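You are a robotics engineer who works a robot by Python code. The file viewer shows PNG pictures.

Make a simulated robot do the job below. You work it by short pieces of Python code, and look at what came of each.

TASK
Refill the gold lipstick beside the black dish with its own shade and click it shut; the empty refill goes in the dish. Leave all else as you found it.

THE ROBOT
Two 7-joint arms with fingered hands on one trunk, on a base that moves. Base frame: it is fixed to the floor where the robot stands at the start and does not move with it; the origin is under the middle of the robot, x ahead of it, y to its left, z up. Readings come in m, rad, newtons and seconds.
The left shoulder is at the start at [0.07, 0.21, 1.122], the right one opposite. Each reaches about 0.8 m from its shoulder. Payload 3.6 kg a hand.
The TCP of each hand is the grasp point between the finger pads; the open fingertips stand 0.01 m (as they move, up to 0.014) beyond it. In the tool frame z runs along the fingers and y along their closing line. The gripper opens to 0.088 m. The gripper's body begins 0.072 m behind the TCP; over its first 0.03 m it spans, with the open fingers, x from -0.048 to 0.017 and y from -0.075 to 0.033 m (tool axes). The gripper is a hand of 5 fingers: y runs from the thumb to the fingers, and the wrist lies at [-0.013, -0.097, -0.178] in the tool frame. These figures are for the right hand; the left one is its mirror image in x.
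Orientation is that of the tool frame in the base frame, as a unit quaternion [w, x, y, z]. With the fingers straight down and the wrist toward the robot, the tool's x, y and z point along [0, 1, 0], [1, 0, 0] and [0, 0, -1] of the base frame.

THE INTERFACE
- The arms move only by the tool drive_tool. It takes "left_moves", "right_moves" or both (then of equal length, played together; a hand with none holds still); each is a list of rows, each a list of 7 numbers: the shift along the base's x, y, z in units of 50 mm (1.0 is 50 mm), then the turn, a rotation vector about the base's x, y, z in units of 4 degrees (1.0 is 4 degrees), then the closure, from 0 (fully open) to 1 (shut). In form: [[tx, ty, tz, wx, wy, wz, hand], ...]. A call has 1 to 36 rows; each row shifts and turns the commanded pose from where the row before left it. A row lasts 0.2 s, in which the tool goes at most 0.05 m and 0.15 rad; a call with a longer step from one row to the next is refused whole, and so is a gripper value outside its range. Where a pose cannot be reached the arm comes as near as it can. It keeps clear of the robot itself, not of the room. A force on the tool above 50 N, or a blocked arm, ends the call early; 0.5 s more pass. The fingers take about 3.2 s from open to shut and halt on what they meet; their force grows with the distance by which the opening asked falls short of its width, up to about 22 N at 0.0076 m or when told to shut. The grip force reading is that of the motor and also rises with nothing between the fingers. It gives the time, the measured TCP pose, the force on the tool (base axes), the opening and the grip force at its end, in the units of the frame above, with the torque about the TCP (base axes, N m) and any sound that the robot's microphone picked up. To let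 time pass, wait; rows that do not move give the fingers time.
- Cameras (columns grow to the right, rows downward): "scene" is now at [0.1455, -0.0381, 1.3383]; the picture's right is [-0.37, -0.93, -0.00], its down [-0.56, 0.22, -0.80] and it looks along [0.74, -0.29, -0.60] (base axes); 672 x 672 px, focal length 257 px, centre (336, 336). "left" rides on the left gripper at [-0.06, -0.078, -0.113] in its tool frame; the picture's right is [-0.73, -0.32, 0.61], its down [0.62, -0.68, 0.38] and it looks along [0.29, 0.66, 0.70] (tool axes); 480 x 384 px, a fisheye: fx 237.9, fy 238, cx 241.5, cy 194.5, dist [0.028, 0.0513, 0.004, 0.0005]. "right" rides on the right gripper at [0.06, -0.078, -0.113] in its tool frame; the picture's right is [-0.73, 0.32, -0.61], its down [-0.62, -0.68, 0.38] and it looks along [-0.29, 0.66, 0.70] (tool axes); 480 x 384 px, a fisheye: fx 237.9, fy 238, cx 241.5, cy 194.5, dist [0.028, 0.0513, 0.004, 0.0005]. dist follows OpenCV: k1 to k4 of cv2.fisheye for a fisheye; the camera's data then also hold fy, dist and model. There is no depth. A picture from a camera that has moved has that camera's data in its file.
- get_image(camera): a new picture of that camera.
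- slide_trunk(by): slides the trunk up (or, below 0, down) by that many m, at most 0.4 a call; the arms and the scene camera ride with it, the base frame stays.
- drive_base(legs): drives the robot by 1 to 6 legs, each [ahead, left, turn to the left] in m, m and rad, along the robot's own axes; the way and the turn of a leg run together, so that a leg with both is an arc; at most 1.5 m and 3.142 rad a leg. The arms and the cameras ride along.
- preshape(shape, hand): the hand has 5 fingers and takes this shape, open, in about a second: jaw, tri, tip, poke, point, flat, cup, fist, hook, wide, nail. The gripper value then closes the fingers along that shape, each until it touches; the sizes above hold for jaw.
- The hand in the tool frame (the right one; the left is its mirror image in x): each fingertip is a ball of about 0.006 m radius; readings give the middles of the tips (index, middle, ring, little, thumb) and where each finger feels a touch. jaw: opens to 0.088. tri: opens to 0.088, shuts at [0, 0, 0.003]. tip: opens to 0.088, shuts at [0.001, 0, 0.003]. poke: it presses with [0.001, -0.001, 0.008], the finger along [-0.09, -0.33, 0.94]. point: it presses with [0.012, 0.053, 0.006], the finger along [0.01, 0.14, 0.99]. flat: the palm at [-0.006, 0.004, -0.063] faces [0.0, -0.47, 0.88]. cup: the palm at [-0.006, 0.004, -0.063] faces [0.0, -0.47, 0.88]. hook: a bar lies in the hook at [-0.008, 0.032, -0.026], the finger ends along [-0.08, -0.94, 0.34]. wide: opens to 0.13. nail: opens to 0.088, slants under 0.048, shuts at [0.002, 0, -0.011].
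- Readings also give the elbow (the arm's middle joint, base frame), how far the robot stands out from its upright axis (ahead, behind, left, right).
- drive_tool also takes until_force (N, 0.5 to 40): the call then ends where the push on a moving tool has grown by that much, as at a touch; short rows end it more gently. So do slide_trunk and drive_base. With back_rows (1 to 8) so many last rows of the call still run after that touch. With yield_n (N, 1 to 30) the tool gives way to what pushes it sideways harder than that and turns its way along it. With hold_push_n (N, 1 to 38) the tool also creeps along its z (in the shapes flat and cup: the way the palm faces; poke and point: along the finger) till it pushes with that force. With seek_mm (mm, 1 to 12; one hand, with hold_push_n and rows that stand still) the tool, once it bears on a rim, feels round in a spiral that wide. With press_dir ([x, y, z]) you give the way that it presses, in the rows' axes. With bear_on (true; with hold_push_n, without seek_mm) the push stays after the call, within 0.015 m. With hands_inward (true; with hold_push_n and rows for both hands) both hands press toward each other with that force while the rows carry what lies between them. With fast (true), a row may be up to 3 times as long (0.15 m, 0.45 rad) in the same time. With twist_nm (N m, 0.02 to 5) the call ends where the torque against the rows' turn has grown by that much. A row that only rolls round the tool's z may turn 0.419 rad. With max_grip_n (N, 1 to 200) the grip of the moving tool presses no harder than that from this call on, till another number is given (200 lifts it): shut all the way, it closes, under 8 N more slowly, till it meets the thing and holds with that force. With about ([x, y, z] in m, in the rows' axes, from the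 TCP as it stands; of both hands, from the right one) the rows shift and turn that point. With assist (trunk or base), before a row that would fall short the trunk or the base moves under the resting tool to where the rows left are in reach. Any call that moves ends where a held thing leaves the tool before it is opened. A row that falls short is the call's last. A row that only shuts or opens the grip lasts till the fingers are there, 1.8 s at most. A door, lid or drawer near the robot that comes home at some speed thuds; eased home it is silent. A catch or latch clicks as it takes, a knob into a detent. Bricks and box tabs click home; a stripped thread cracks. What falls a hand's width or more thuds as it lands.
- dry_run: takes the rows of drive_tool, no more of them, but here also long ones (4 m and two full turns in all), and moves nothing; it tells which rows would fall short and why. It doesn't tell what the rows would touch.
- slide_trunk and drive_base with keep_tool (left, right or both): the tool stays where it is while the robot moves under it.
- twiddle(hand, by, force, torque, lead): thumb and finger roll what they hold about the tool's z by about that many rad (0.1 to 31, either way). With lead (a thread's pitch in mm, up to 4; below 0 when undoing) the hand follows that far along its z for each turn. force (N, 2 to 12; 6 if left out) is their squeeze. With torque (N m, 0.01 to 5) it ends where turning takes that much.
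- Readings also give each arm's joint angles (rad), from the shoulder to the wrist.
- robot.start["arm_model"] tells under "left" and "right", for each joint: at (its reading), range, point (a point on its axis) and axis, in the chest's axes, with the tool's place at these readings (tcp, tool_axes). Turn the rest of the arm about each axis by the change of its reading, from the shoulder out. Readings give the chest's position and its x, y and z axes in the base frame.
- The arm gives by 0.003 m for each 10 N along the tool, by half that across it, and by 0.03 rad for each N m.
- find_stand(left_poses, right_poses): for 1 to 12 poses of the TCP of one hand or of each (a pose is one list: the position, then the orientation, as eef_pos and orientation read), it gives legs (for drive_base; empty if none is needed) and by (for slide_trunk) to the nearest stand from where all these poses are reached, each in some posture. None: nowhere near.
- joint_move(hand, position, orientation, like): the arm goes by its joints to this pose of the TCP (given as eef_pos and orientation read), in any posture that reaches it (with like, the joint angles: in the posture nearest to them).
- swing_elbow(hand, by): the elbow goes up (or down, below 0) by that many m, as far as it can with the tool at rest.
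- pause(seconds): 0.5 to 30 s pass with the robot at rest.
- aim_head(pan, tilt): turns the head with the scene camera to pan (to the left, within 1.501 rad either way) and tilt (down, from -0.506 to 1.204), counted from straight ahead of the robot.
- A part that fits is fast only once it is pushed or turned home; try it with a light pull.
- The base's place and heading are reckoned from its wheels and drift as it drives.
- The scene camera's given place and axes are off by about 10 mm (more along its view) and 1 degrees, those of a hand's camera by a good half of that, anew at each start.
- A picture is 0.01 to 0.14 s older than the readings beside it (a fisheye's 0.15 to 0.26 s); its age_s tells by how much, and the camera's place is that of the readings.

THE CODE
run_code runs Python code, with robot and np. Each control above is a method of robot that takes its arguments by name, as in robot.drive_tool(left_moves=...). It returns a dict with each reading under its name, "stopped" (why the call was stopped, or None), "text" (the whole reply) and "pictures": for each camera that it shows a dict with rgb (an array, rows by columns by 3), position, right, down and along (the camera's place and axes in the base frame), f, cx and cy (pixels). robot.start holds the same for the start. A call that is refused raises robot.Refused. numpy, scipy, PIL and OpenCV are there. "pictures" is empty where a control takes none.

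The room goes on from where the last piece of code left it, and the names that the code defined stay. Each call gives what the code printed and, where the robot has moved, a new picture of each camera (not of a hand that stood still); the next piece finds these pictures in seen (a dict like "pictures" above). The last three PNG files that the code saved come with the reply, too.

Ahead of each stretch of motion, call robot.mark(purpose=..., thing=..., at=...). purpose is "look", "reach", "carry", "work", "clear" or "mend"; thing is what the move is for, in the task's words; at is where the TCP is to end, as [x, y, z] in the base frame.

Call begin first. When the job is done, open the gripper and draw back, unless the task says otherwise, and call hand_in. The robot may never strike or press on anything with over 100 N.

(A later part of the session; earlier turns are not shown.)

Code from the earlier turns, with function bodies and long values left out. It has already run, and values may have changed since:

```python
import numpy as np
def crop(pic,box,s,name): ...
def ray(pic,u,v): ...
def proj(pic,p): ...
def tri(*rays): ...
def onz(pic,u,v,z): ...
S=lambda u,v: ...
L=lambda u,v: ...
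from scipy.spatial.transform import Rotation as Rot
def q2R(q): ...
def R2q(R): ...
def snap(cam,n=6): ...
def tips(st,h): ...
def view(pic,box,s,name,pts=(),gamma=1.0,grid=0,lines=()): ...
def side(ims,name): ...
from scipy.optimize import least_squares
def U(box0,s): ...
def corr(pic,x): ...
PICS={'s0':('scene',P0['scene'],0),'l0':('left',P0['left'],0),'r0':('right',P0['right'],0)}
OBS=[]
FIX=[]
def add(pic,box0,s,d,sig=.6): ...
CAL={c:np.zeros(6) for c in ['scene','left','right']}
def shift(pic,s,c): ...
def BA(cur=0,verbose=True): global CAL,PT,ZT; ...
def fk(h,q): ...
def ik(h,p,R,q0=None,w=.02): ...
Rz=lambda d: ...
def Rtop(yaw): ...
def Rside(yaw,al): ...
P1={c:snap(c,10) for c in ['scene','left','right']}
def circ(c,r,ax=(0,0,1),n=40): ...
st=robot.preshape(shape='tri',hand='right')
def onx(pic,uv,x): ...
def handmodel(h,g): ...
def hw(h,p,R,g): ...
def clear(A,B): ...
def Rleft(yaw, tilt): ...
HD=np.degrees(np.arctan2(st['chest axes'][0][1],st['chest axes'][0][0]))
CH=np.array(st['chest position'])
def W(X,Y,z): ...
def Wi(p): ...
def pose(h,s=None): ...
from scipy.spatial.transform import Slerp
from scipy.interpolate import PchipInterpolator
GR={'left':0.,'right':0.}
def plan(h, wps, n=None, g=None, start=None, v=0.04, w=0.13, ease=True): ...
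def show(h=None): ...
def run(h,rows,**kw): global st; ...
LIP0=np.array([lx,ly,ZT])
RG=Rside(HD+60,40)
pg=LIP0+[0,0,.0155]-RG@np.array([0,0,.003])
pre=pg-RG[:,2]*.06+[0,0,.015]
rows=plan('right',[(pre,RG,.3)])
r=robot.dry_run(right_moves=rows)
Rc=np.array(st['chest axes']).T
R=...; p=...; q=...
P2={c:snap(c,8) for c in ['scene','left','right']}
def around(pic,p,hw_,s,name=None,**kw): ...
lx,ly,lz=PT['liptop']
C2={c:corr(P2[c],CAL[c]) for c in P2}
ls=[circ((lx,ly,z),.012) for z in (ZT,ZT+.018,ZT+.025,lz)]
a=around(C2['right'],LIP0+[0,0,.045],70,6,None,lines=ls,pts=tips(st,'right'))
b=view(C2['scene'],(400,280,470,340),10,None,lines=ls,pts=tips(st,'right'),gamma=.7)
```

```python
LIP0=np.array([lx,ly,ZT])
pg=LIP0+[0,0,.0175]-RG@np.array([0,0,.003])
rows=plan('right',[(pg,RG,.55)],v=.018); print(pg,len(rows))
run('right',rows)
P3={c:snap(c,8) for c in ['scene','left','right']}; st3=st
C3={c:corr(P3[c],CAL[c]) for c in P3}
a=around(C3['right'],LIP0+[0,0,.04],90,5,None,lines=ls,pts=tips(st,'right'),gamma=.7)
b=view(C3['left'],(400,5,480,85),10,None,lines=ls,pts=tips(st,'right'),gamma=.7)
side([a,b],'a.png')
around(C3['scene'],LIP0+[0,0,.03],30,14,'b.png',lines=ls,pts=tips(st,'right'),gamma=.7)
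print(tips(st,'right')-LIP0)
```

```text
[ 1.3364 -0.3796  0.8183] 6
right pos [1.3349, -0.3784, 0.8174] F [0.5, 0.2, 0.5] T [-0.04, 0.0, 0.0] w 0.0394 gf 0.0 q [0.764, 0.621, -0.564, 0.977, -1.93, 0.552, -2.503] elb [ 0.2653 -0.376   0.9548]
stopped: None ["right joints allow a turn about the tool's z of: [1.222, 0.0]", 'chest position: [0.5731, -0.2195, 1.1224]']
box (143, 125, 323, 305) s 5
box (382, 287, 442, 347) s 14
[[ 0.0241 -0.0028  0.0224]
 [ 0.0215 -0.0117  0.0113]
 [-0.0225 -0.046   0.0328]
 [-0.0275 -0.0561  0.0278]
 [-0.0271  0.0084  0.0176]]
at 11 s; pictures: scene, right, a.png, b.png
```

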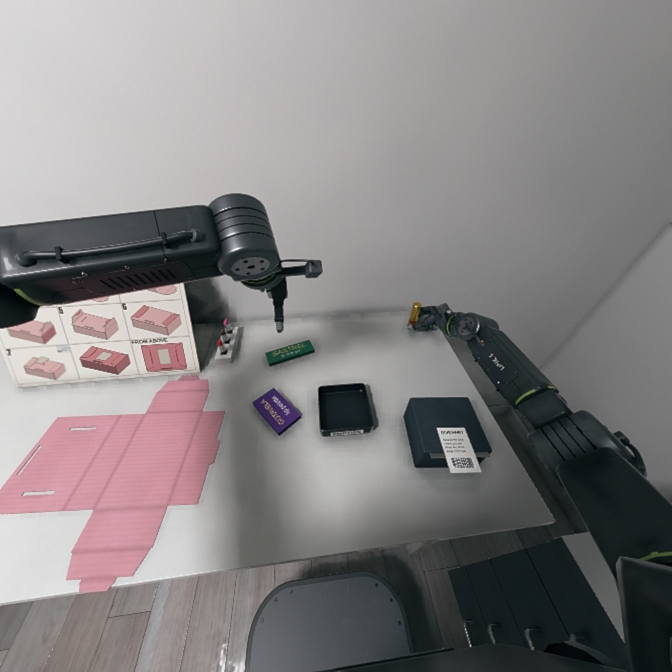

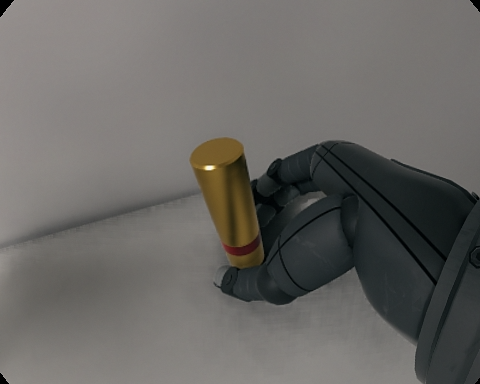

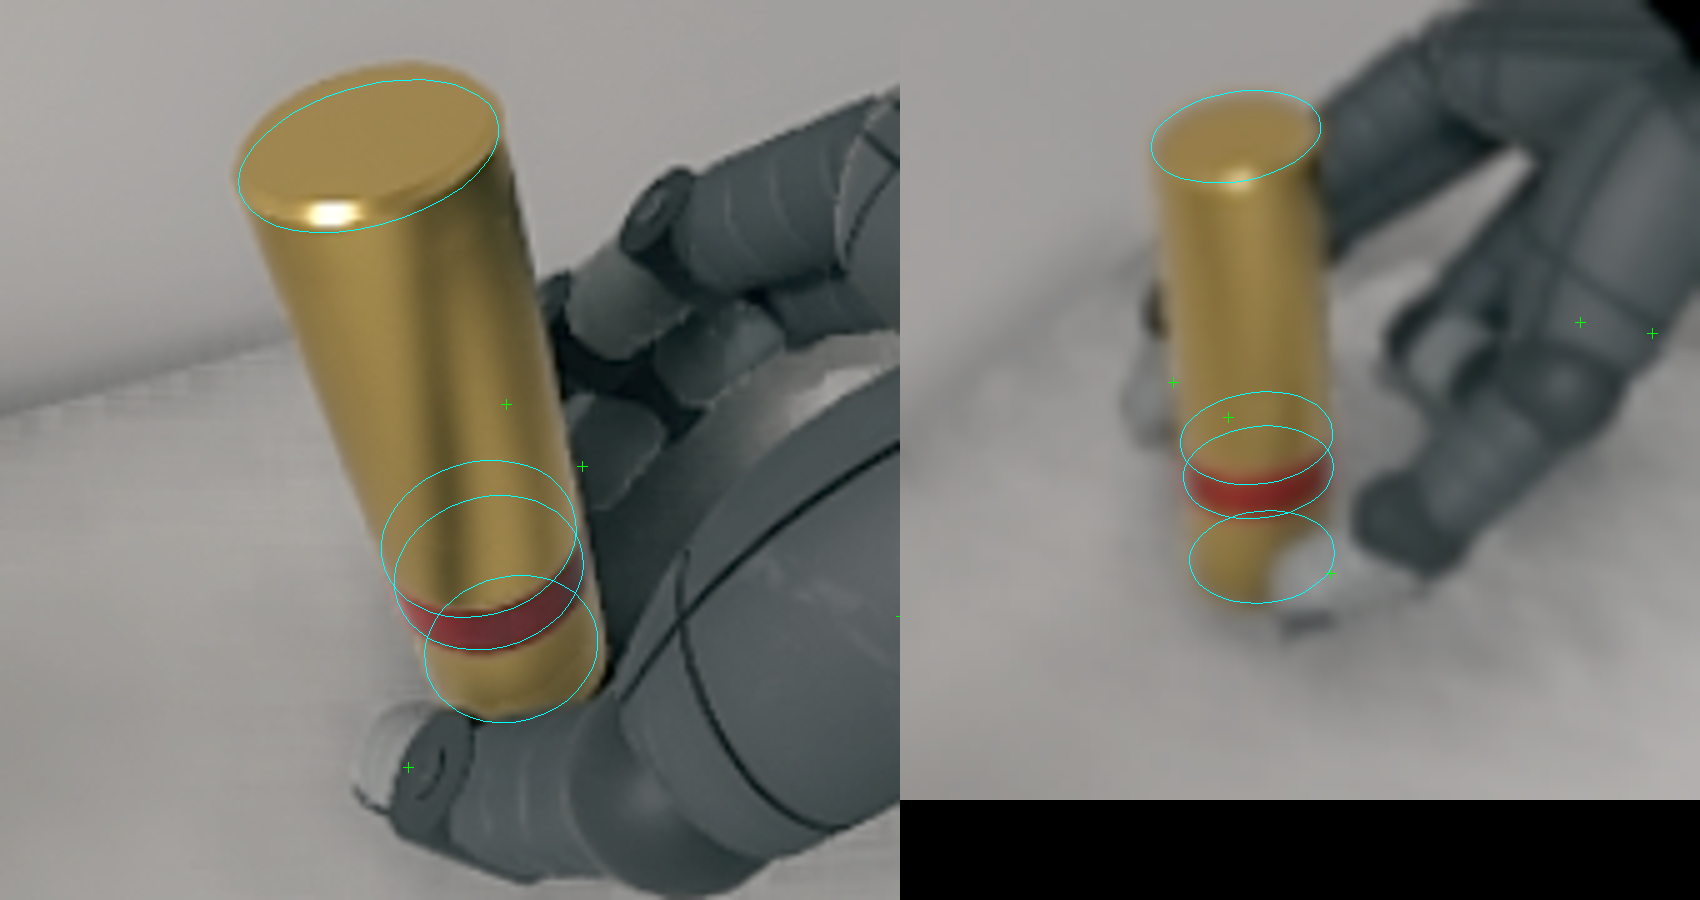

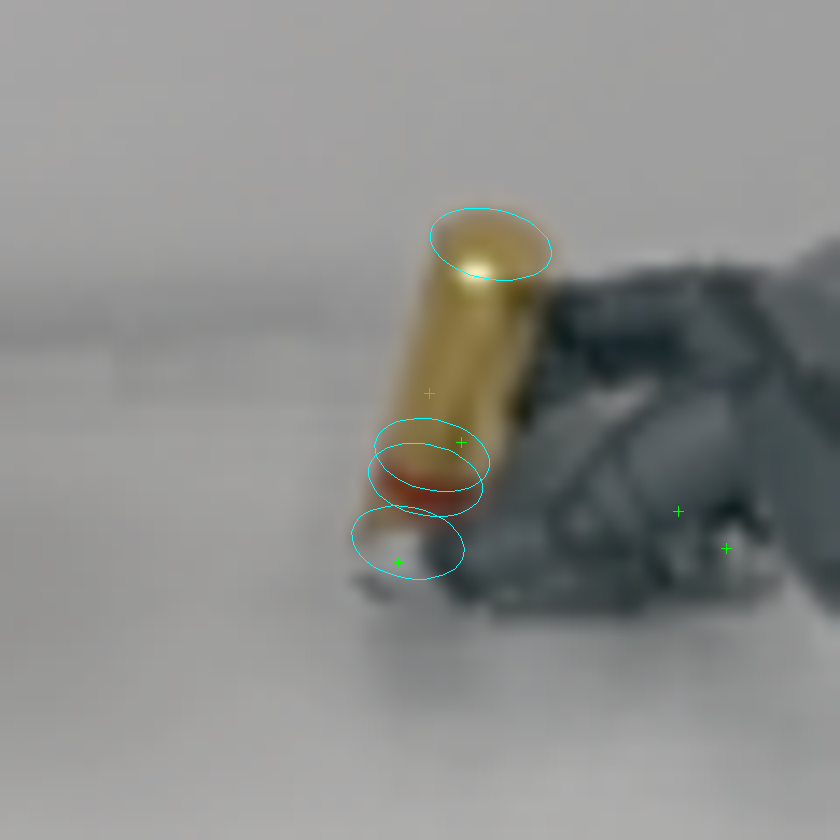

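```python
d=np.array([.0015,-.0005,-.0015])/.05
rows=[[*(d/2),0,0,0,.6],[*(d/2),0,0,0,.65],[0,0,0,0,0,0,1.],[0,0,0,0,0,0,1.]]
rows=[[float(x) for x in r_] for r_ in rows]
run('right',rows,max_grip_n=20)
def look(n=8):
    global PP,CC
    PP={c:snap(c,n) for c in ['scene','left','right']}; CC={c:corr(PP[c],CAL[c]) for c in PP}; return PP
P4=look(); st4=st
a=around(CC['right'],LIP0+[0,0,.04],90,5,None,lines=ls,pts=tips(st,'right'),gamma=.7)
b=view(CC['left'],(400,5,480,85),10,None,lines=ls,pts=tips(st,'right'),gamma=.7)
side([a,b],'a.png')
print(tips(st,'right')-LIP0, st['right_fingertips'])
```

```text
right pos [1.336, -0.3792, 0.8156] F [-0.4, -0.6, 1.5] T [-0.02, 0.01, 0.04] w 0.0171 gf 13.7 q [0.773, 0.614, -0.564, 0.953, -1.915, 0.55, -2.531] elb [ 0.2675 -0.3737  0.9546]
stopped: None ['left_mean force: [0.04, 0.1, 0.28]', 'right_mean force: [0.07, 0.09, 1.48]', 'right_touch: [[0.0067, 0.0094, 0.0007], [-0.0067, 0.0118, 0.0024], -, -, [0.0001, -0.0111, 0.0005]]', "right joints allow a turn about the tool's z of: [1.222, 0.0]", 'chest position: [0.5728, -0.2195, 1.1224]']
box (138, 126, 318, 306) s 5
[[ 0.014   0.0017  0.0205]
 [ 0.0127 -0.0092  0.0082]
 [-0.0234 -0.051   0.0344]
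 [-0.0277 -0.0615  0.0309]
 [-0.0145  0.0049  0.0156]] [[0.008, 0.0133, 0.0038], [-0.0083, 0.0155, 0.0035], [-0.0209, -0.0057, -0.0525], [-0.0309, -0.0065, -0.0589], [0.0005, -0.0148, 0.0024]]
at 14 s; pictures: scene, right, a.png
```

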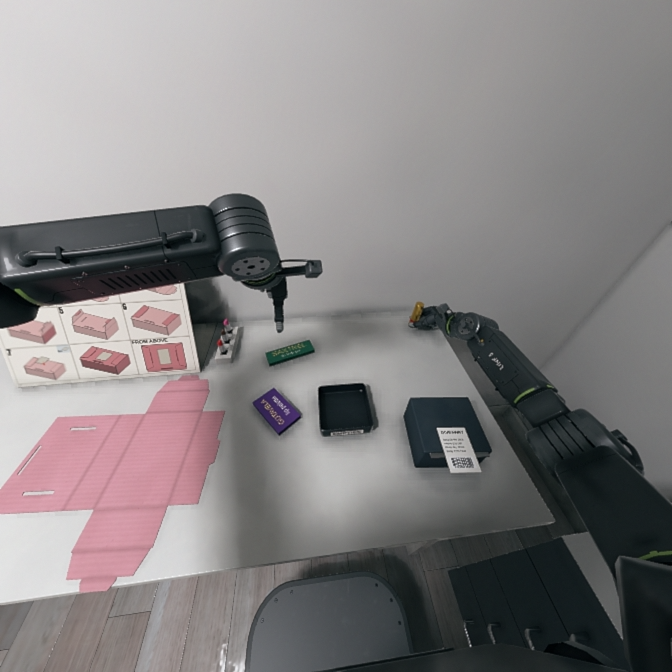

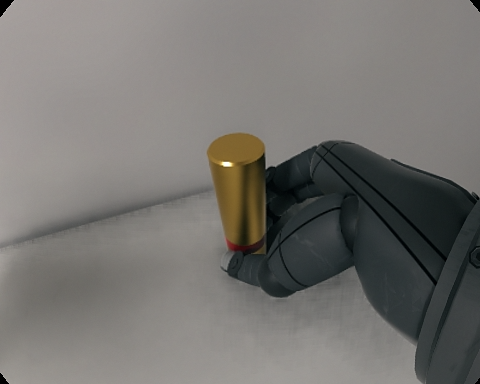

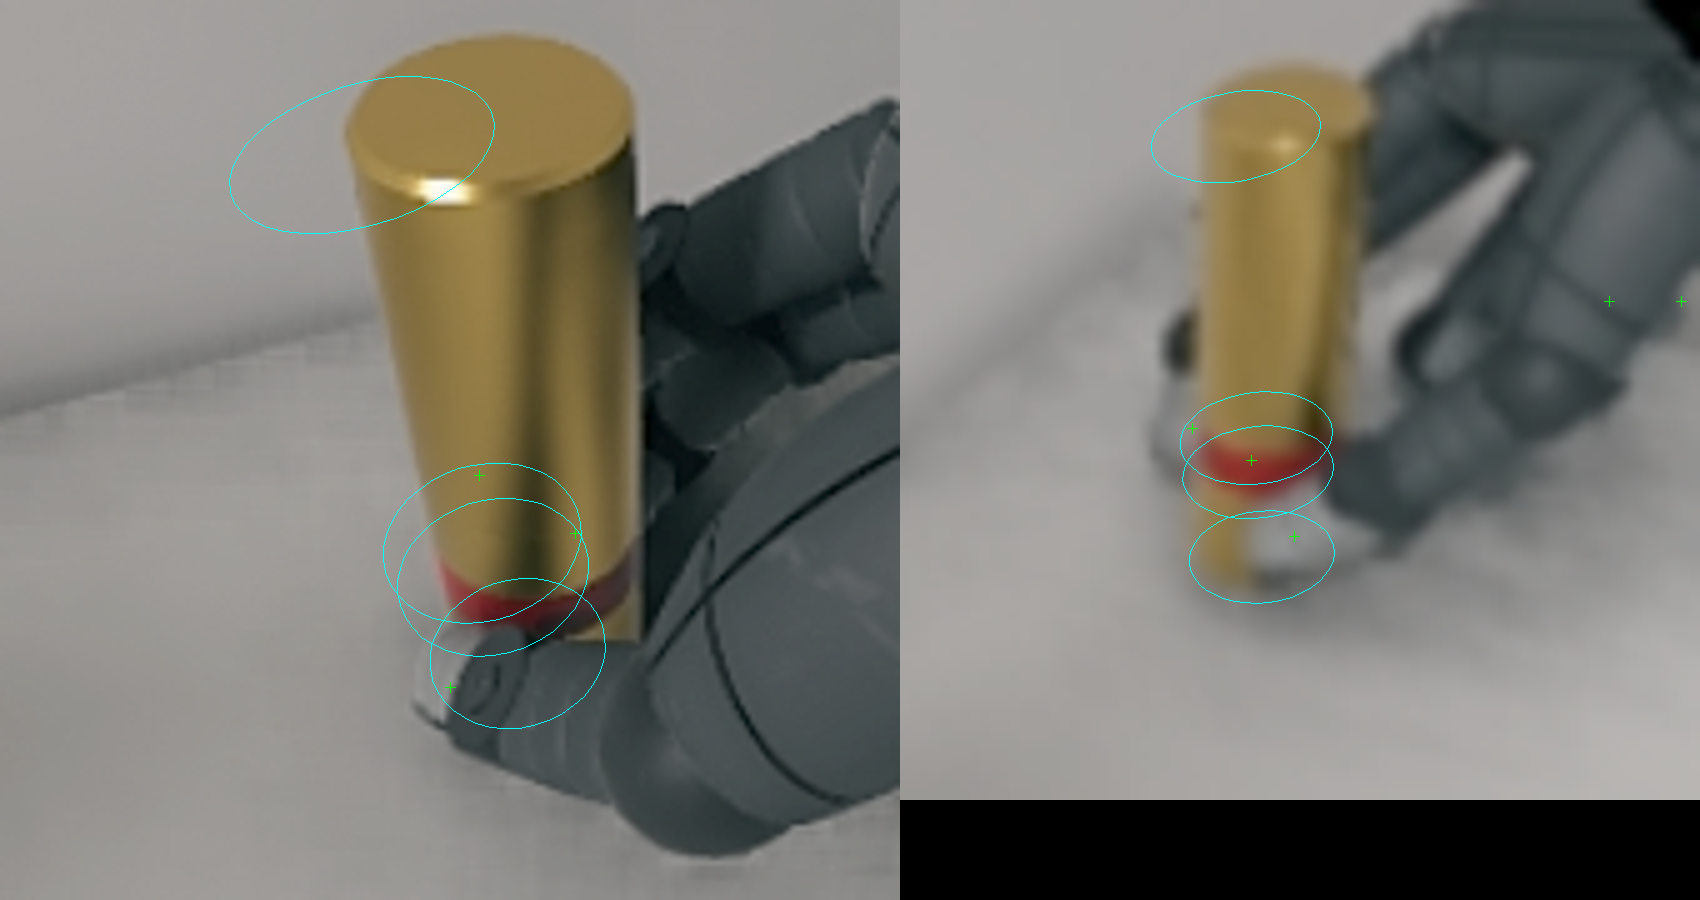

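```python
def fitcyl(edges,centres,p0,a0,r,rims=(),free_r=False,prior=.3):
    # edges: (pic,uv[,r]) on the side outline; centres: (pic,uv,s) axis point at s from p; rims: (pic,uv,s,r) on a circle
    a0=np.array(a0,float);a0/=np.linalg.norm(a0);e1=np.cross(a0,[1,.01,0]);e1/=np.linalg.norm(e1);e2=np.cross(a0,e1)
    def un(x):
        a=a0+x[3]*e1+x[4]*e2; return x[:3],a/np.linalg.norm(a),r+x[5]
    def res(x):
        p,a,rr=un(x); o_=[]
        for e in edges:
            o,d=ray(e[0],*e[1]); n=np.cross(d,a); n/=np.linalg.norm(n)
            o_.append((abs((p-o)@n)-(e[2] if len(e)>2 else rr))/np.linalg.norm(p-o)*e[0]['f'])
        for pic,uv,s in centres: o_+=list(proj(pic,p+a*s)-uv)
        for pic,uv,s,r_ in rims:
            o,d=ray(pic,*uv); c=p+a*s; q=o+d*((c-o)@a)/(d@a); q2=c+(q-c)/np.linalg.norm(q-c)*(r_ or rr)
            t=proj(pic,q2+np.cross(a,q2-c)*.01)-proj(pic,q2); t/=np.linalg.norm(t); e=proj(pic,q2)-uv
            o_.append(t[0]*e[1]-t[1]*e[0])
        return np.r_[o_,x[3:5]/prior*.5,x[5]*(10 if free_r else 1e5),(x[:3]-p0)*10]
    s=least_squares(res,np.r_[p0,0,0,0],x_scale=.001)
    p,a,rr=un(s.x); sd=np.sqrt(np.diag(np.linalg.pinv(s.jac.T@s.jac)))*.5
    print('p',p,'axis',a,'tilt',round(np.degrees(np.arccos(a[2])),1),'r',round(rr,4),'sd',sd,'\n res',s.fun[:-6].round(1)); return p,a,rr
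fr=U((138,126),5); fl=lambda u,v:U((400,5),10)(u-900,v)
R_,L_=CC['right'],CC['left']
top,ax,rr=fitcyl([(R_,fr(356,200)),(R_,fr(400,400)),(R_,fr(432,540)),(R_,fr(637,150)),(R_,fr(640,400)),(R_,fr(643,600)),(L_,fl(1202,130)),(L_,fl(1197,280)),(L_,fl(1192,540)),(L_,fl(1373,130)),(L_,fl(1359,300))],
  [(R_,fr(492,117),0),(L_,fl(1289,107),0)],LIP0+[0,0,.08],[0,0,1],.012,rims=[(R_,fr(530,596),-.055,None),(L_,fl(1270,449),-.055,None)],free_r=True)
p,R=pose('right'); AXT=R.T@ax; TOPT=R.T@(top-p); print(AXT,TOPT,TOPT-AXT*.081,top-ax*.081)
fr=U((143,125),5); R_,L_=C3['right'],C3['left']
t0,a0,_=fitcyl([(R_,fr(252,230)),(R_,fr(320,400)),(R_,fr(385,565)),(R_,fr(510,150)),(R_,fr(560,400)),(R_,fr(600,610)),(L_,fl(1150,160)),(L_,fl(1180,500)),(L_,fl(1322,160)),(L_,fl(1333,420))],
  [(R_,fr(370,143),0),(L_,fl(1236,139),0)],LIP0+[0,0,.08],[0,0,1],.012,rims=[(R_,fr(480,610),-.055,None),(L_,fl(1260,474),-.055,None)],free_r=True)
```

```text
p [ 1.339  -0.3889  0.8796] axis [-0.0263 -0.089   0.9957] tilt 5.3 r 0.0128 sd [0.0006 0.0001 0.0004 0.0031 0.01   0.0001] 
 res [ 0.2  0.1  0.1  0.  -0.3  0.2 -0.4 -0.1 -0.3 -0.2 -0.4 -0.5  0.3 -0.2
 -1.2  0.1  0.2]
[ 0.7042  0.0031 -0.71  ] [ 0.0438  0.0059 -0.0474] [-0.0132  0.0057  0.0101] [ 1.3411 -0.3817  0.799 ]
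p [ 1.3376 -0.3776  0.8798] axis [-0.0059  0.0033  1.    ] tilt 0.4 r 0.0124 sd [0.0006 0.0002 0.0004 0.0036 0.0101 0.0001] 
 res [ 0.3 -0.2  0.  -0.1  0.  -0.  -0.1  0.1 -0.2 -0.  -0.2  0.3 -0.2 -0.6
 -0.2  0.4]
at 14 s; pictures: none, as the robot has not moved
```

```python
C1={c:corr(P1[c],CAL[c]) for c in P1}
f=U((205,310),14)
H=[onz(C1['scene'],*f(*uv),ZT+.02) for uv in [(270,590),(315,438),(352,300)]]
cb=Wi(PT['card_t']); ct=Wi(np.array([1.25,0.203,1.06])); print([Wi(h_) for h_ in H],cb,ct)
def card_clear(S):
    Pq=np.array([Wi(s[:3]) for s in S]); u=(ct-cb)*[1,0,1]; Lc=np.linalg.norm(u); u/=Lc
    t=np.clip((Pq-cb)@u,0,Lc); c=cb+t[:,None]*u; c[:,1]=np.maximum(Pq[:,1],cb[1])
    return (np.linalg.norm(Pq-c,axis=1)-S[:,3]).min()-.002
brown=np.array([[*H[1][:2],ZT+z,.008] for z in np.linspace(.02,.055,8)]+[[*H[2][:2],ZT+z,.008] for z in np.linspace(.02,.055,8)])
for yaw in range(40,-100,-10):
    o=[]
    for tilt in (0,10,20,30):
        B=hw('left',np.array([*H[0][:2],ZT+.04]),Rleft(HD+yaw,tilt),.02)
        o.append('%5.1f %5.1f'%(card_clear(B)*1e3,clear(B,brown)[0]*1e3))
    print('%4d'%yaw,' | '.join(o))
A=hw('right',np.array([.002,0,.016]),Rside(0,45),.015)
for dy in range(-70,-150,-10):
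    o=[]
    for tilt in (0,10,20,30):
        B=hw('left',np.array([0,0,.055]),Rleft(dy,tilt),.019)
        o.append('%5.1f %5.0f'%(clear(A[:90],B[:90])[0]*1e3,clear(A[90:],B[90:])[0]*1e3))
    print('%4d'%dy,' | '.join(o))
```

```text
[array([0.6434, 0.2237, 0.8188]), array([0.6838, 0.2233, 0.8188]), array([0.7237, 0.2237, 0.8188])] [0.5983 0.279  0.7988] [0.7504 0.2767 1.06  ]
  40   4.4   3.5 |   0.4   6.2 |  -3.3   7.3 |  -6.6   7.6
  30   2.4  -1.7 |  -2.5   1.5 |  -7.2   3.5 | -10.2   5.0
  20   3.0  -5.8 |  -4.7  -3.1 | -10.5  -0.5 | -12.2   1.4
  10   3.4  -6.7 |  -7.7  -5.8 | -15.6  -4.2 | -12.4  -2.2
   0   5.3  -5.1 |  -5.8  -4.9 |  -7.9  -5.5 | -11.2  -5.2
 -10   8.7 -10.2 |  -3.3  -9.0 | -14.3  -6.9 | -13.7  -5.2
 -20   9.6  -9.4 |  -4.4 -12.2 | -12.2 -12.5 | -14.9 -11.7
 -30  10.8  -3.9 |  -2.5  -7.0 | -14.8  -9.6 | -14.5 -12.0
 -40   9.8  -5.0 |  -6.5  -8.8 | -14.5  -9.2 | -17.7  -7.0
 -50   8.3  -3.4 |  -5.4  -9.3 | -19.8 -13.9 | -22.8 -12.2
 -60   5.9  -0.5 | -12.1  -6.5 | -19.7 -11.5 | -37.7 -13.4
 -70   1.8   2.2 | -12.0  -3.5 | -28.3  -7.9 | -57.3 -10.0
 -80  -1.6   4.3 | -20.8  -2.0 | -44.6  -7.6 | -44.7  -7.7
 -90  -8.4   5.4 | -29.5  -1.9 | -59.9  -7.9 | -28.8  -9.2
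 -70   4.4    -6 |   4.2     5 |   4.1     2 |   4.0     5
 -80   3.9    -3 |   4.0    -1 |   4.3     2 |   4.9    13
 -90   1.8    -8 |   2.3    -4 |   2.7     8 |   3.3    23
-100  -0.5   -11 |   0.6     0 |   1.4    16 |   2.0    34
-110  -2.4    -6 |  -1.4     9 |  -0.4    27 |   0.4    46
-120  -4.0     4 |  -2.6    21 |  -1.3    39 |  -0.5    58
-130  -4.8    17 |  -3.6    33 |  -2.9    51 |  -2.6    70
-140  -6.9    32 |  -5.1    46 |  -5.3    63 |  -5.8    81
at 14 s; pictures: none, as the robot has not moved
```

```python
WS=W(0.64,-0.09,ZT)
def upright(Rn,axt):
    a=Rn@axt; c=np.cross(a,[0,0,1]); return Rot.from_rotvec(c/np.linalg.norm(c)*np.arcsin(np.linalg.norm(c))).as_matrix()@Rn
RW=upright(Rside(HD+80,45),AXT)
BOT=np.array([-0.0132,0.002,0.0101])
pw=WS-RW@BOT; print(pw)
robot.mark(purpose='carry',thing='gold lipstick',at=[float(a) for a in pw])
st=robot.swing_elbow(hand='right',by=0.08); show('right')
p,R=pose('right')
rows=plan('right',[(p+[-.005,.01,.04],R),(pw+[0,0,.04],RW)],v=.035)
print(len(rows),robot.dry_run(right_moves=rows)['text'])
```

```text
[ 1.2142 -0.1763  0.8153]
right pos [1.3362, -0.3788, 0.8159] F [0.5, 1.0, 3.1] T [0.0, -0.04, 0.0] w 0.0171 gf 20.6 q [1.18, 0.791, -1.56, 0.955, -1.159, 0.176, -2.564] elb [ 0.2876 -0.407   1.032 ]
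stopped: None ['right_touch: [[0.0057, 0.0105, 0.0009], [-0.0083, 0.012, 0.0029], -, -, [-0.0002, -0.0112, 0.0013]]', 'chest position: [0.5727, -0.2193, 1.122]']
10 every row is in reach
right fingertips at the last pose, as now bent (base frame): [[1.227, -0.169, 0.859], [1.23, -0.18, 0.847], [1.212, -0.231, 0.879], [1.212, -0.241, 0.875], [1.199, -0.175, 0.854]]
at 16 s; pictures: scene
```

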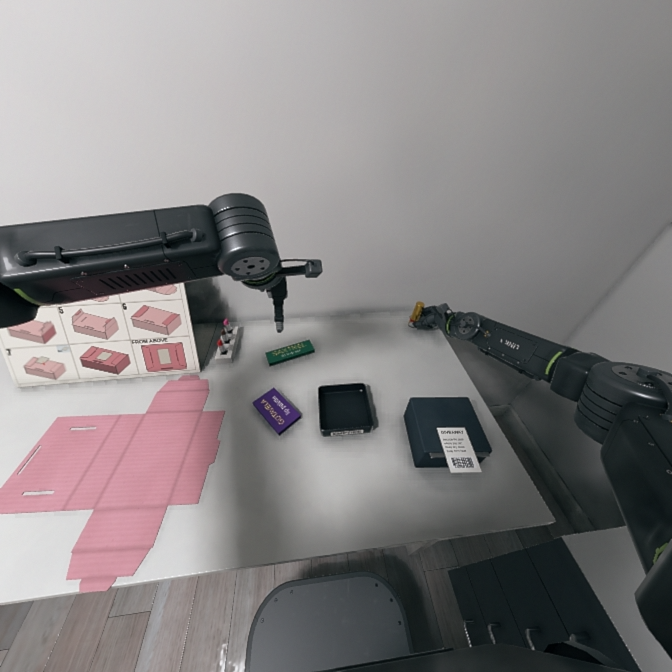

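```python
run('right',rows)
P5=look(); st5=st
p,R=pose('right')
def liplines(bot,ax,zs=(0,.018,.0255,.081),r=.012): return [circ(bot+ax*z,r,ax) for z in zs]
ls=liplines(p+R@BOT,R@AXT)
c=p+[0,0,.025]
a=around(CC['right'],c,80,5,None,lines=ls,gamma=.7)
b=around(CC['left'],c,50,8,None,lines=ls,pts=tips(st,'right'),gamma=.7)
side([a,b],'a.png')
around(CC['scene'],c,30,14,'b.png',lines=ls,pts=tips(st,'right'),gamma=.7)
```

```text
right pos [1.2162, -0.1745, 0.8541] F [-0.2, -0.7, -1.0] T [0.0, 0.01, 0.0] w 0.0167 gf 19.7 q [1.854, 0.435, -2.573, 1.52, -0.522, -0.262, -2.608] elb [ 0.3461 -0.3245  1.1777]
stopped: None ['right_touch: [[0.0048, 0.0081, 0.0016], [-0.0092, 0.0116, 0.0031], -, -, [-0.0003, -0.0098, 0.0013]]', "right joints allow a turn about the tool's z of: [0.0, -0.349]", 'chest position: [0.574, -0.2192, 1.1216]']
box (159, 134, 319, 294) s 5
box (311, 88, 411, 188) s 8
box (311, 297, 371, 357) s 14
at 18 s; pictures: scene, right, a.png, b.png
```

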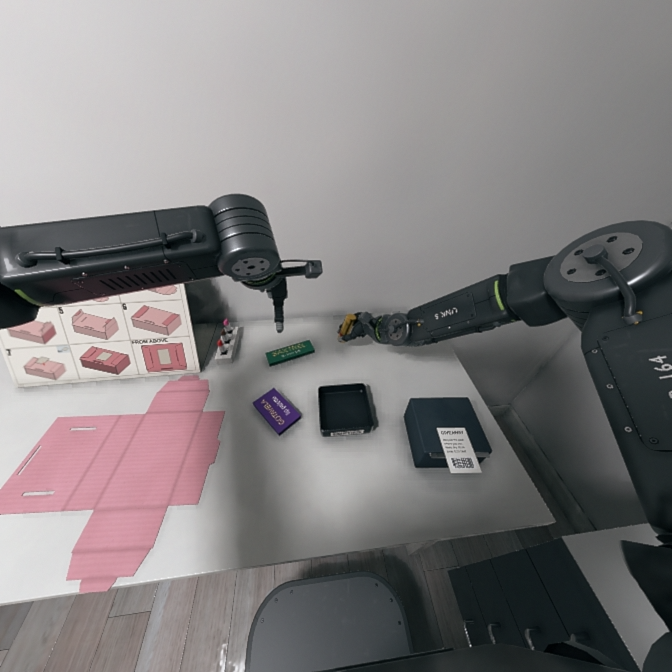

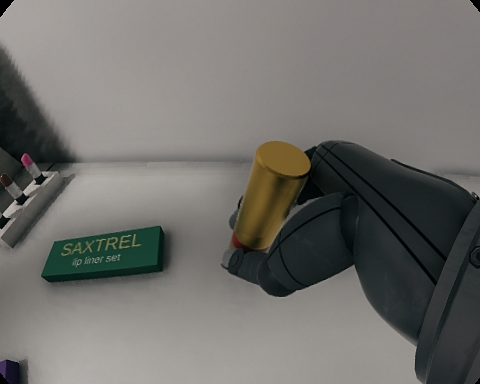

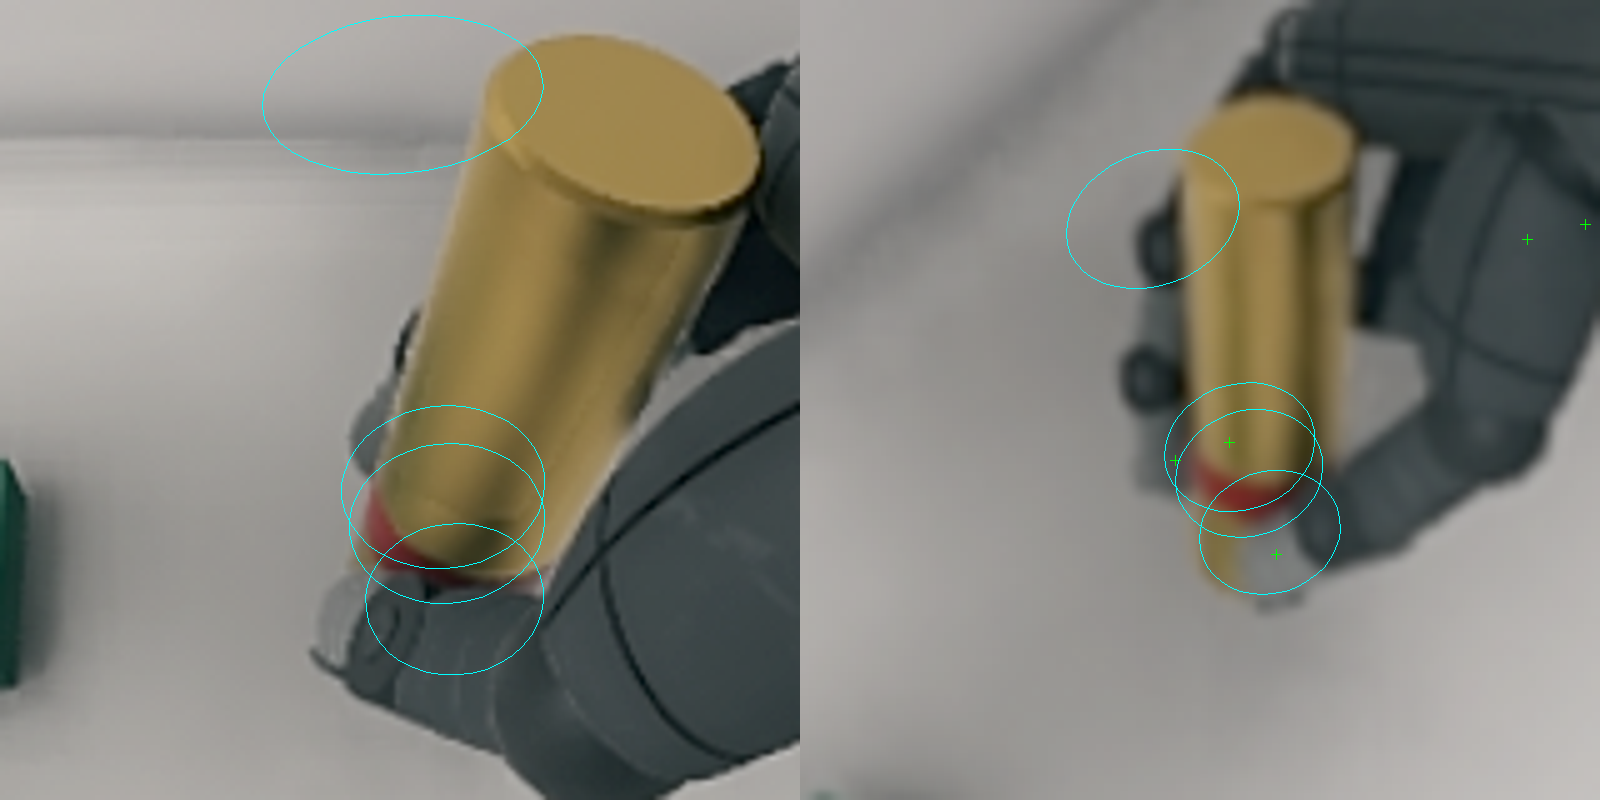

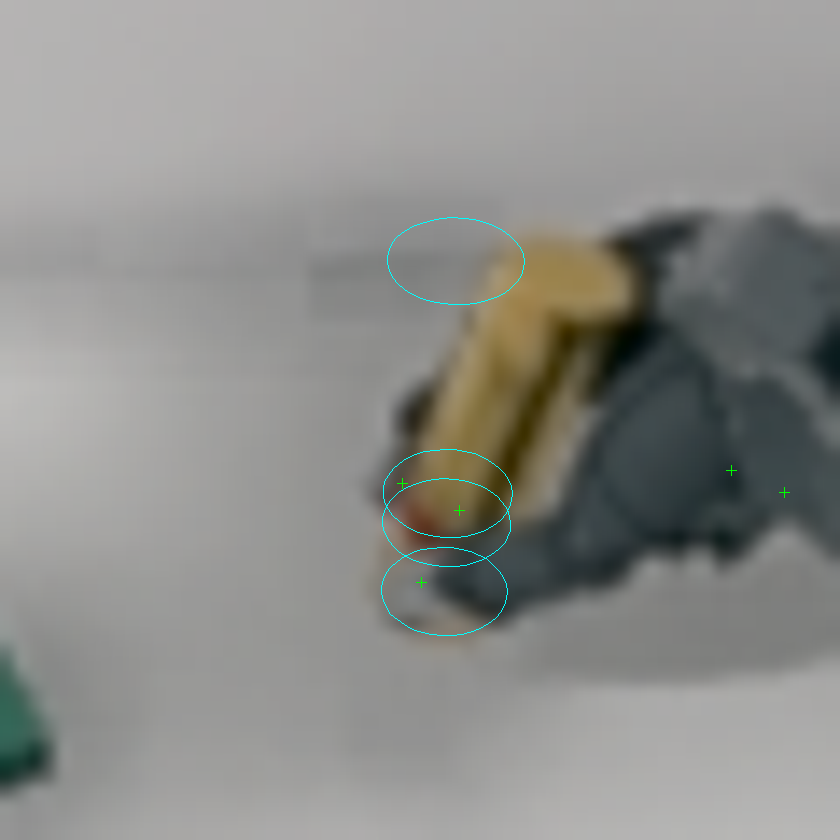

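```python
fr=U((159,134),5); fl=lambda u,v:U((311,88),8)(u-800,v); fs=U((311,297),14)
R_,L_,S_=CC['right'],CC['left'],CC['scene']
top,ax,rr=fitcyl([(R_,fr(475,130)),(R_,fr(425,300)),(R_,fr(380,460)),(R_,fr(745,215)),(R_,fr(680,340)),(R_,fr(615,450)),(L_,fl(1182,180)),(L_,fl(1187,320)),(L_,fl(1192,440)),(L_,fl(1358,170)),(L_,fl(1351,300)),(L_,fl(1341,440))],
  [(R_,fr(624,124),0),(L_,fl(1270,148),0),(S_,fs(568,279),0)],p+[0,-.02,.06],[0,-.3,1],.012,rims=[(R_,fr(420,545),-.055,None),(L_,fl(1260,487),-.055,None)],free_r=True)
p,R=pose('right'); AXT=R.T@ax; TOPT=R.T@(top-p); print(AXT,TOPT,TOPT-AXT*.081,top-ax*.081)
print(st['right_fingertips'])
for t in np.array(st['right_fingertips'])[[0,1,4]]:
    d=t-TOPT; s=d@AXT; e=d-s*AXT; print(.081+s,e,np.linalg.norm(e))
view(CC['right'],(0,135,180,300),7,'a.png',gamma=.7)
print(st['time'])
```

```text
p [ 1.2193 -0.1962  0.9178] axis [ 0.0133 -0.2672  0.9636] tilt 15.5 r 0.0119 sd [0.0005 0.0001 0.0004 0.0039 0.0093 0.0001] 
 res [-0.3  0.2  0.2  0.2  0.5 -0.5  0.2 -0.1 -0.8 -0.2  0.1  0.4  0.4  0.2
  0.2 -0.3 -0.1 -0.7  0.7 -0.6]
[ 0.4907  0.0053 -0.8713] [ 0.0295  0.0024 -0.0604] [-0.0102  0.002   0.0101] [ 1.2182 -0.1745  0.8397]
[[0.0073, 0.0097, 0.0019], [-0.0087, 0.0155, 0.0027], [-0.0209, -0.0043, -0.055], [-0.0313, -0.0043, -0.0588], [0.001, -0.0127, 0.0011]]
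0.015798111405357765 [0.0097 0.0076 0.0055] 0.013557277092354004
0.007281049885373397 [-0.0021  0.0135 -0.0011] 0.013671835137067283
0.013285177743237037 [ 0.0047 -0.0148  0.0025] 0.015693994572633957
18.4
at 18 s; pictures: a.png
```

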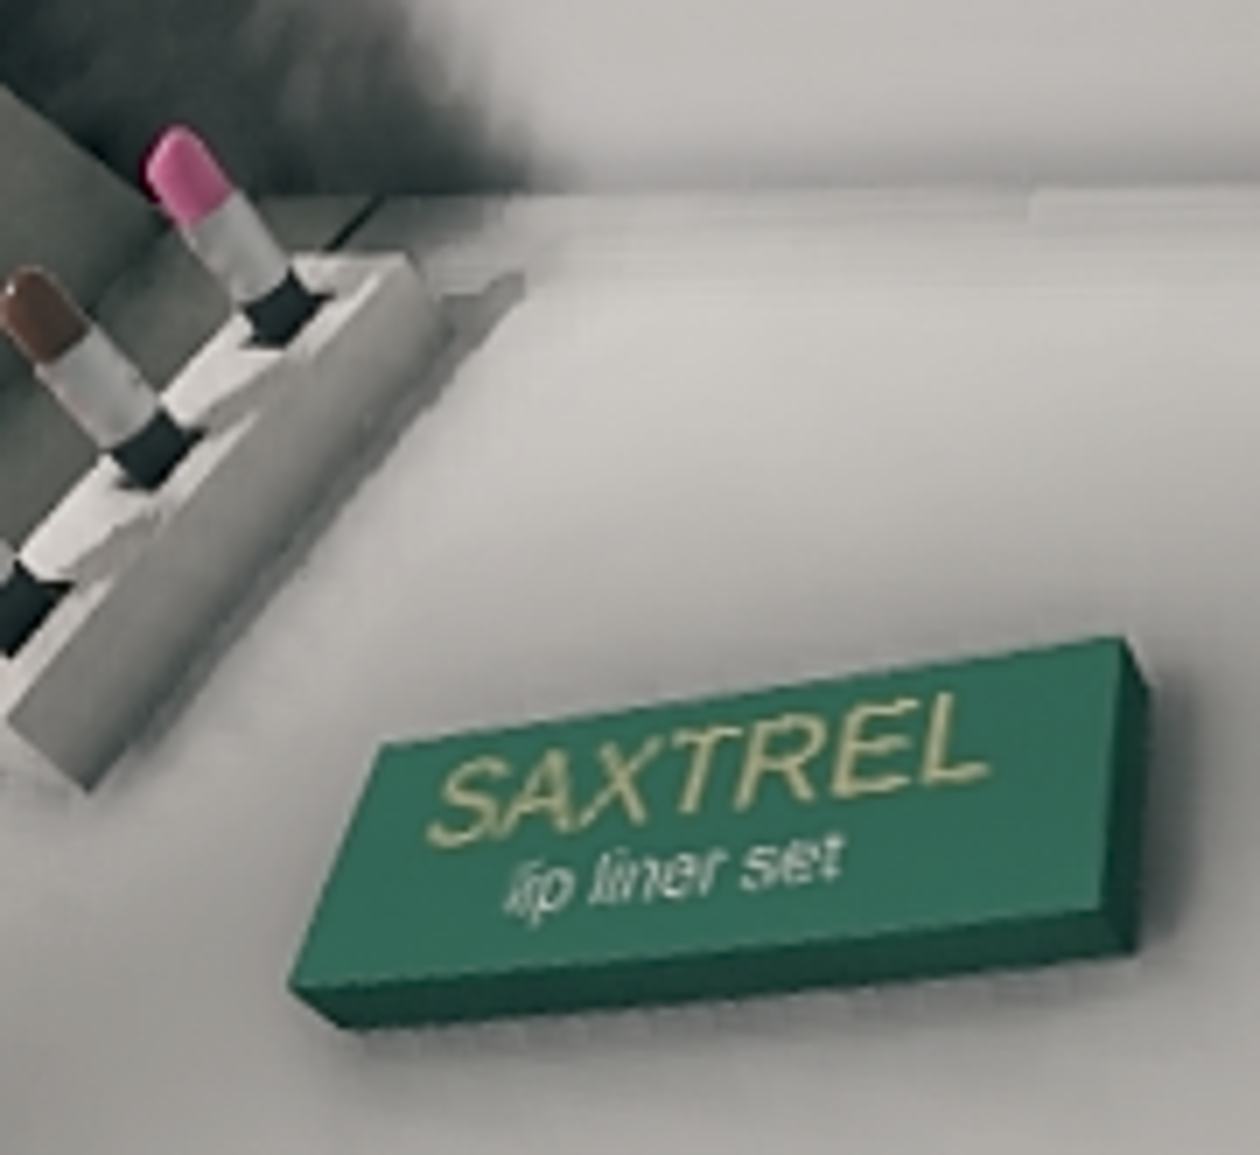

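```python
PICS.update({'s5':('scene',P5['scene'],1),'l5':('left',P5['left'],1),'r5':('right',P5['right'],1),'r3':('right',P3['right'],1)})
add('r5',(0,135),7,dict(gA=(383,746),gB=(1119,634),gC=(1099,906),gD=(288,988),gr_t=(345,1031),gr2_t=(1138,952),pinktop=(168,131),browntop=(17,271),hfr=(8,715),hbr=(405,252),hfr_t=(88,793)),.5)
add('s1',(205,310),14,dict(pinktop=(285,135),browntop=(240,275),hfr=(360,672),hbr=(458,236),hfr_t=(371,745)),.8)
add('r3',(143,125),5,dict(liptop=(370,143)),.8)
add('r5',(159,134),5,dict(top5=(624,124)),.8); add('l5',(311,88),8,dict(top5=(470,148)),.6); add('s5',(311,297),14,dict(top5=(568,279)),.5)
BA(cur=1,verbose=False)
for k in ['liptop','top5','pinktop','browntop','hfr','hbr','hfr_t']: print(k,PT[k])
CC={c:corr(P5[c],CAL[c]) for c in P5}
f=U((0,135),7); b=PT['browntop']
def onaxis(pic,uv,p,a=np.array([0,0,1.])):
    o,d=ray(pic,*uv); n=np.cross(d,a); s=np.linalg.lstsq(np.array([d,-a]).T,p-o,rcond=None)[0]; return s[1],(o-p)@n/np.linalg.norm(n)
for n,uv in [('silver top L',(35,372)),('silver top R',(93,322)),('silver bot L',(105,450)),('silver bot R',(160,400)),('wax L',(5,320)),('wax R',(62,285))]:
    print(n,onaxis(CC['right'],f(*uv),np.array([b[0],b[1],ZT])))
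view(CC['left'],(320,40,480,180),7,'a.png',gamma=.6,pts=tips(st,'right'))
```

```text
ZT 0.8013785580816299 0.001973012479148439 stands [ 0.0041 -0.0048  0.0078]
scene [ 0.0099 -0.0042  0.016  -0.0181  0.0036 -0.0007] [0.0018 0.0013 0.0011 0.002  0.0028 0.0017]
left [ 0.0056  0.0039  0.01   -0.0066  0.0035 -0.0055] [0.0009 0.0008 0.0016 0.0023 0.0029 0.0018]
right [ 0.0006  0.0003  0.0045 -0.     -0.0075 -0.0041] [0.0006 0.0005 0.0019 0.0017 0.0018 0.0016]
bad s0 leg_f [-2.2959  0.7713]
bad r1 liptop [0.4963 0.9891]
badfix l0 (190.1, 198.9) [1.042  2.2774]
badfix r0 (269.9, 196.1) [ 0.2818 -2.7506]
badfix s1 (514.9285714285714, 302.92857142857144) [1.7026 0.279 ]
liptop [ 1.337  -0.3777  0.8795]
top5 [ 1.2188 -0.1964  0.9175]
pinktop [1.2314 0.1434 0.8694]
browntop [1.1922 0.1358 0.8685]
hfr [1.1374 0.104  0.8225]
hbr [1.2539 0.1303 0.8232]
hfr_t [1.1362 0.1054 0.8008]
silver top L (np.float64(0.05045024112111806), np.float64(-0.008847669634681336))
silver top R (np.float64(0.05115030399533213), np.float64(0.004816497688720638))
silver bot L (np.float64(0.030146022297086024), np.float64(-0.008599193513484286))
silver bot R (np.float64(0.030919704093341053), np.float64(0.0052169464872165085))
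wax L (np.float64(0.06145318632931392), np.float64(-0.00693975664263962))
wax R (np.float64(0.06024619090412026), np.float64(0.004660810128002728))
at 18 s; pictures: a.png
```

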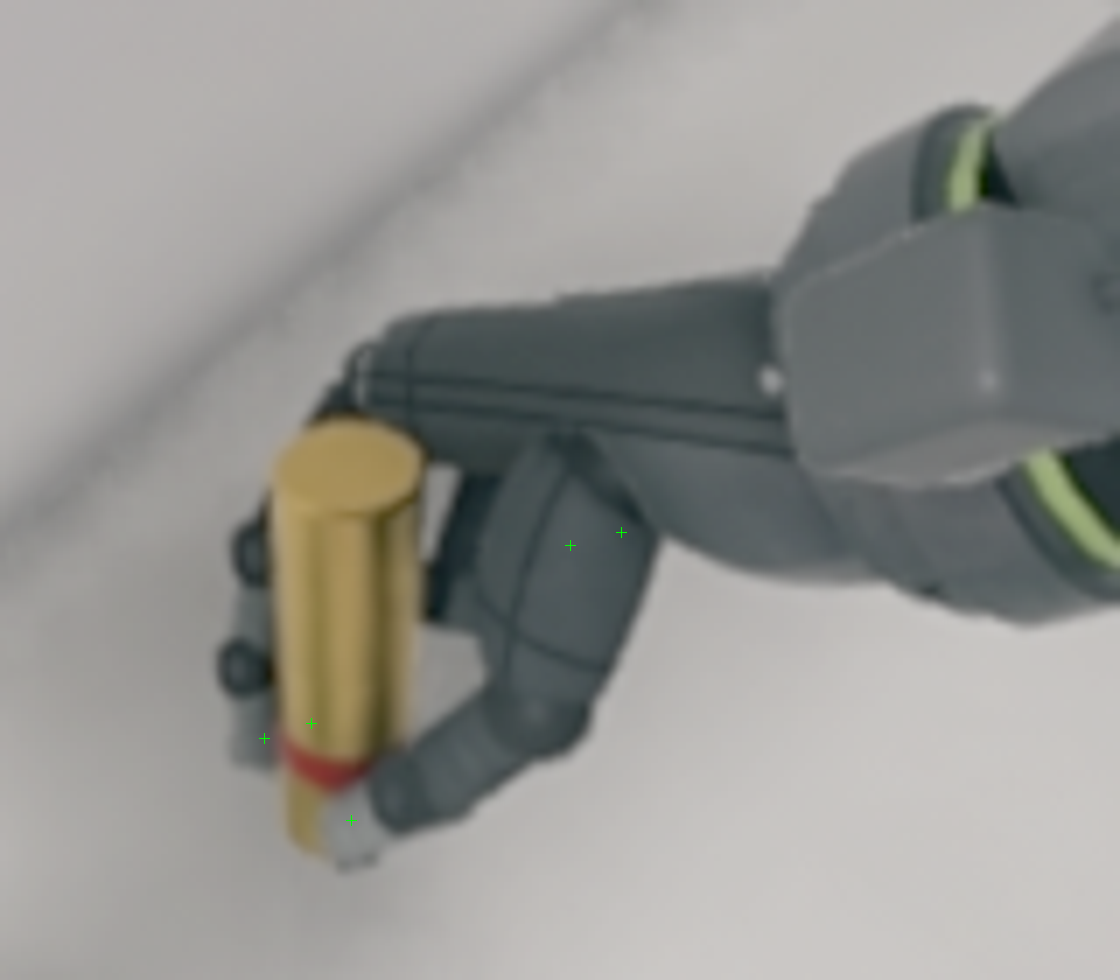

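```python
fr=U((159,134),5); fl=lambda u,v:U((311,88),8)(u-800,v); fs=U((311,297),14)
R_,L_,S_=CC['right'],CC['left'],CC['scene']
p,R=pose('right')
top,ax,rr=fitcyl([(R_,fr(475,130)),(R_,fr(425,300)),(R_,fr(380,460)),(R_,fr(745,215)),(R_,fr(680,340)),(R_,fr(615,450)),(L_,fl(1182,180)),(L_,fl(1187,320)),(L_,fl(1192,440)),(L_,fl(1358,170)),(L_,fl(1351,300)),(L_,fl(1341,440))],
  [(R_,fr(624,124),0),(L_,fl(1270,148),0),(S_,fs(568,279),0)],p+[0,-.02,.06],[0,-.3,1],.012,rims=[(R_,fr(420,545),-.055,None),(L_,fl(1260,487),-.055,None)],free_r=True)
AXT=R.T@ax; TOPT=R.T@(top-p); BOT=TOPT-AXT*.080
WS=W(0.615,-0.085,0.800)
RW=upright(Rside(HD+93,60),AXT); pw=WS-RW@BOT; print(pw,BOT)
rows=plan('right',[(pw+[0,0,.006],RW)],v=.015,w=.08)
t=robot.dry_run(right_moves=rows)['text']; print(len(rows),t)
assert t.startswith('every row')
robot.mark(purpose='mend',thing='gold lipstick',at=[float(a) for a in pw])
run('right',rows)
P6=look(); st6=st
p,R=pose('right'); print(R@AXT,p+R@BOT)
ls=liplines(p+R@BOT,R@AXT,(0,.018,.025,.08))
c=p+[0,0,.025]
a=around(CC['right'],c,80,5,None,lines=ls,gamma=.7)
b=around(CC['left'],c,50,8,None,lines=ls,pts=tips(st,'right'),gamma=.7)
side([a,b],'a.png')
```

```text
p [ 1.2188 -0.1966  0.9175] axis [ 0.0085 -0.2707  0.9626] tilt 15.7 r 0.0118 sd [0.0005 0.0001 0.0004 0.0039 0.0092 0.0001] 
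 res [-0.3  0.2  0.3  0.2  0.5 -0.5  0.3 -0.  -0.8 -0.1  0.2  0.6  0.4 -0.
  0.2  0.1 -0.1 -0.3  0.8 -0.6]
[ 1.188  -0.1752  0.8129] [-0.0099  0.0019  0.0093]
7 right hand would fall short: row 6 (row 6: joint 3, 7 at its end (1 is at the shoulder); short by 0.006 m and 0.052 rad; another posture of the arm reaches the last pose; with assist the robot looks for a place from which the rows are in reach)
right fingertips at the last pose, as now bent (base frame): [[1.194, -0.168, 0.822], [1.202, -0.18, 0.813], [1.194, -0.222, 0.858], [1.196, -0.233, 0.857], [1.173, -0.18, 0.82]]
Traceback (most recent call last):
  File "code28", line 12, in <module>
    assert t.startswith('every row')
           ~~~~~~~~~~~~^^^^^^^^^^^^^
AssertionError
at 18 s; pictures: scene
```

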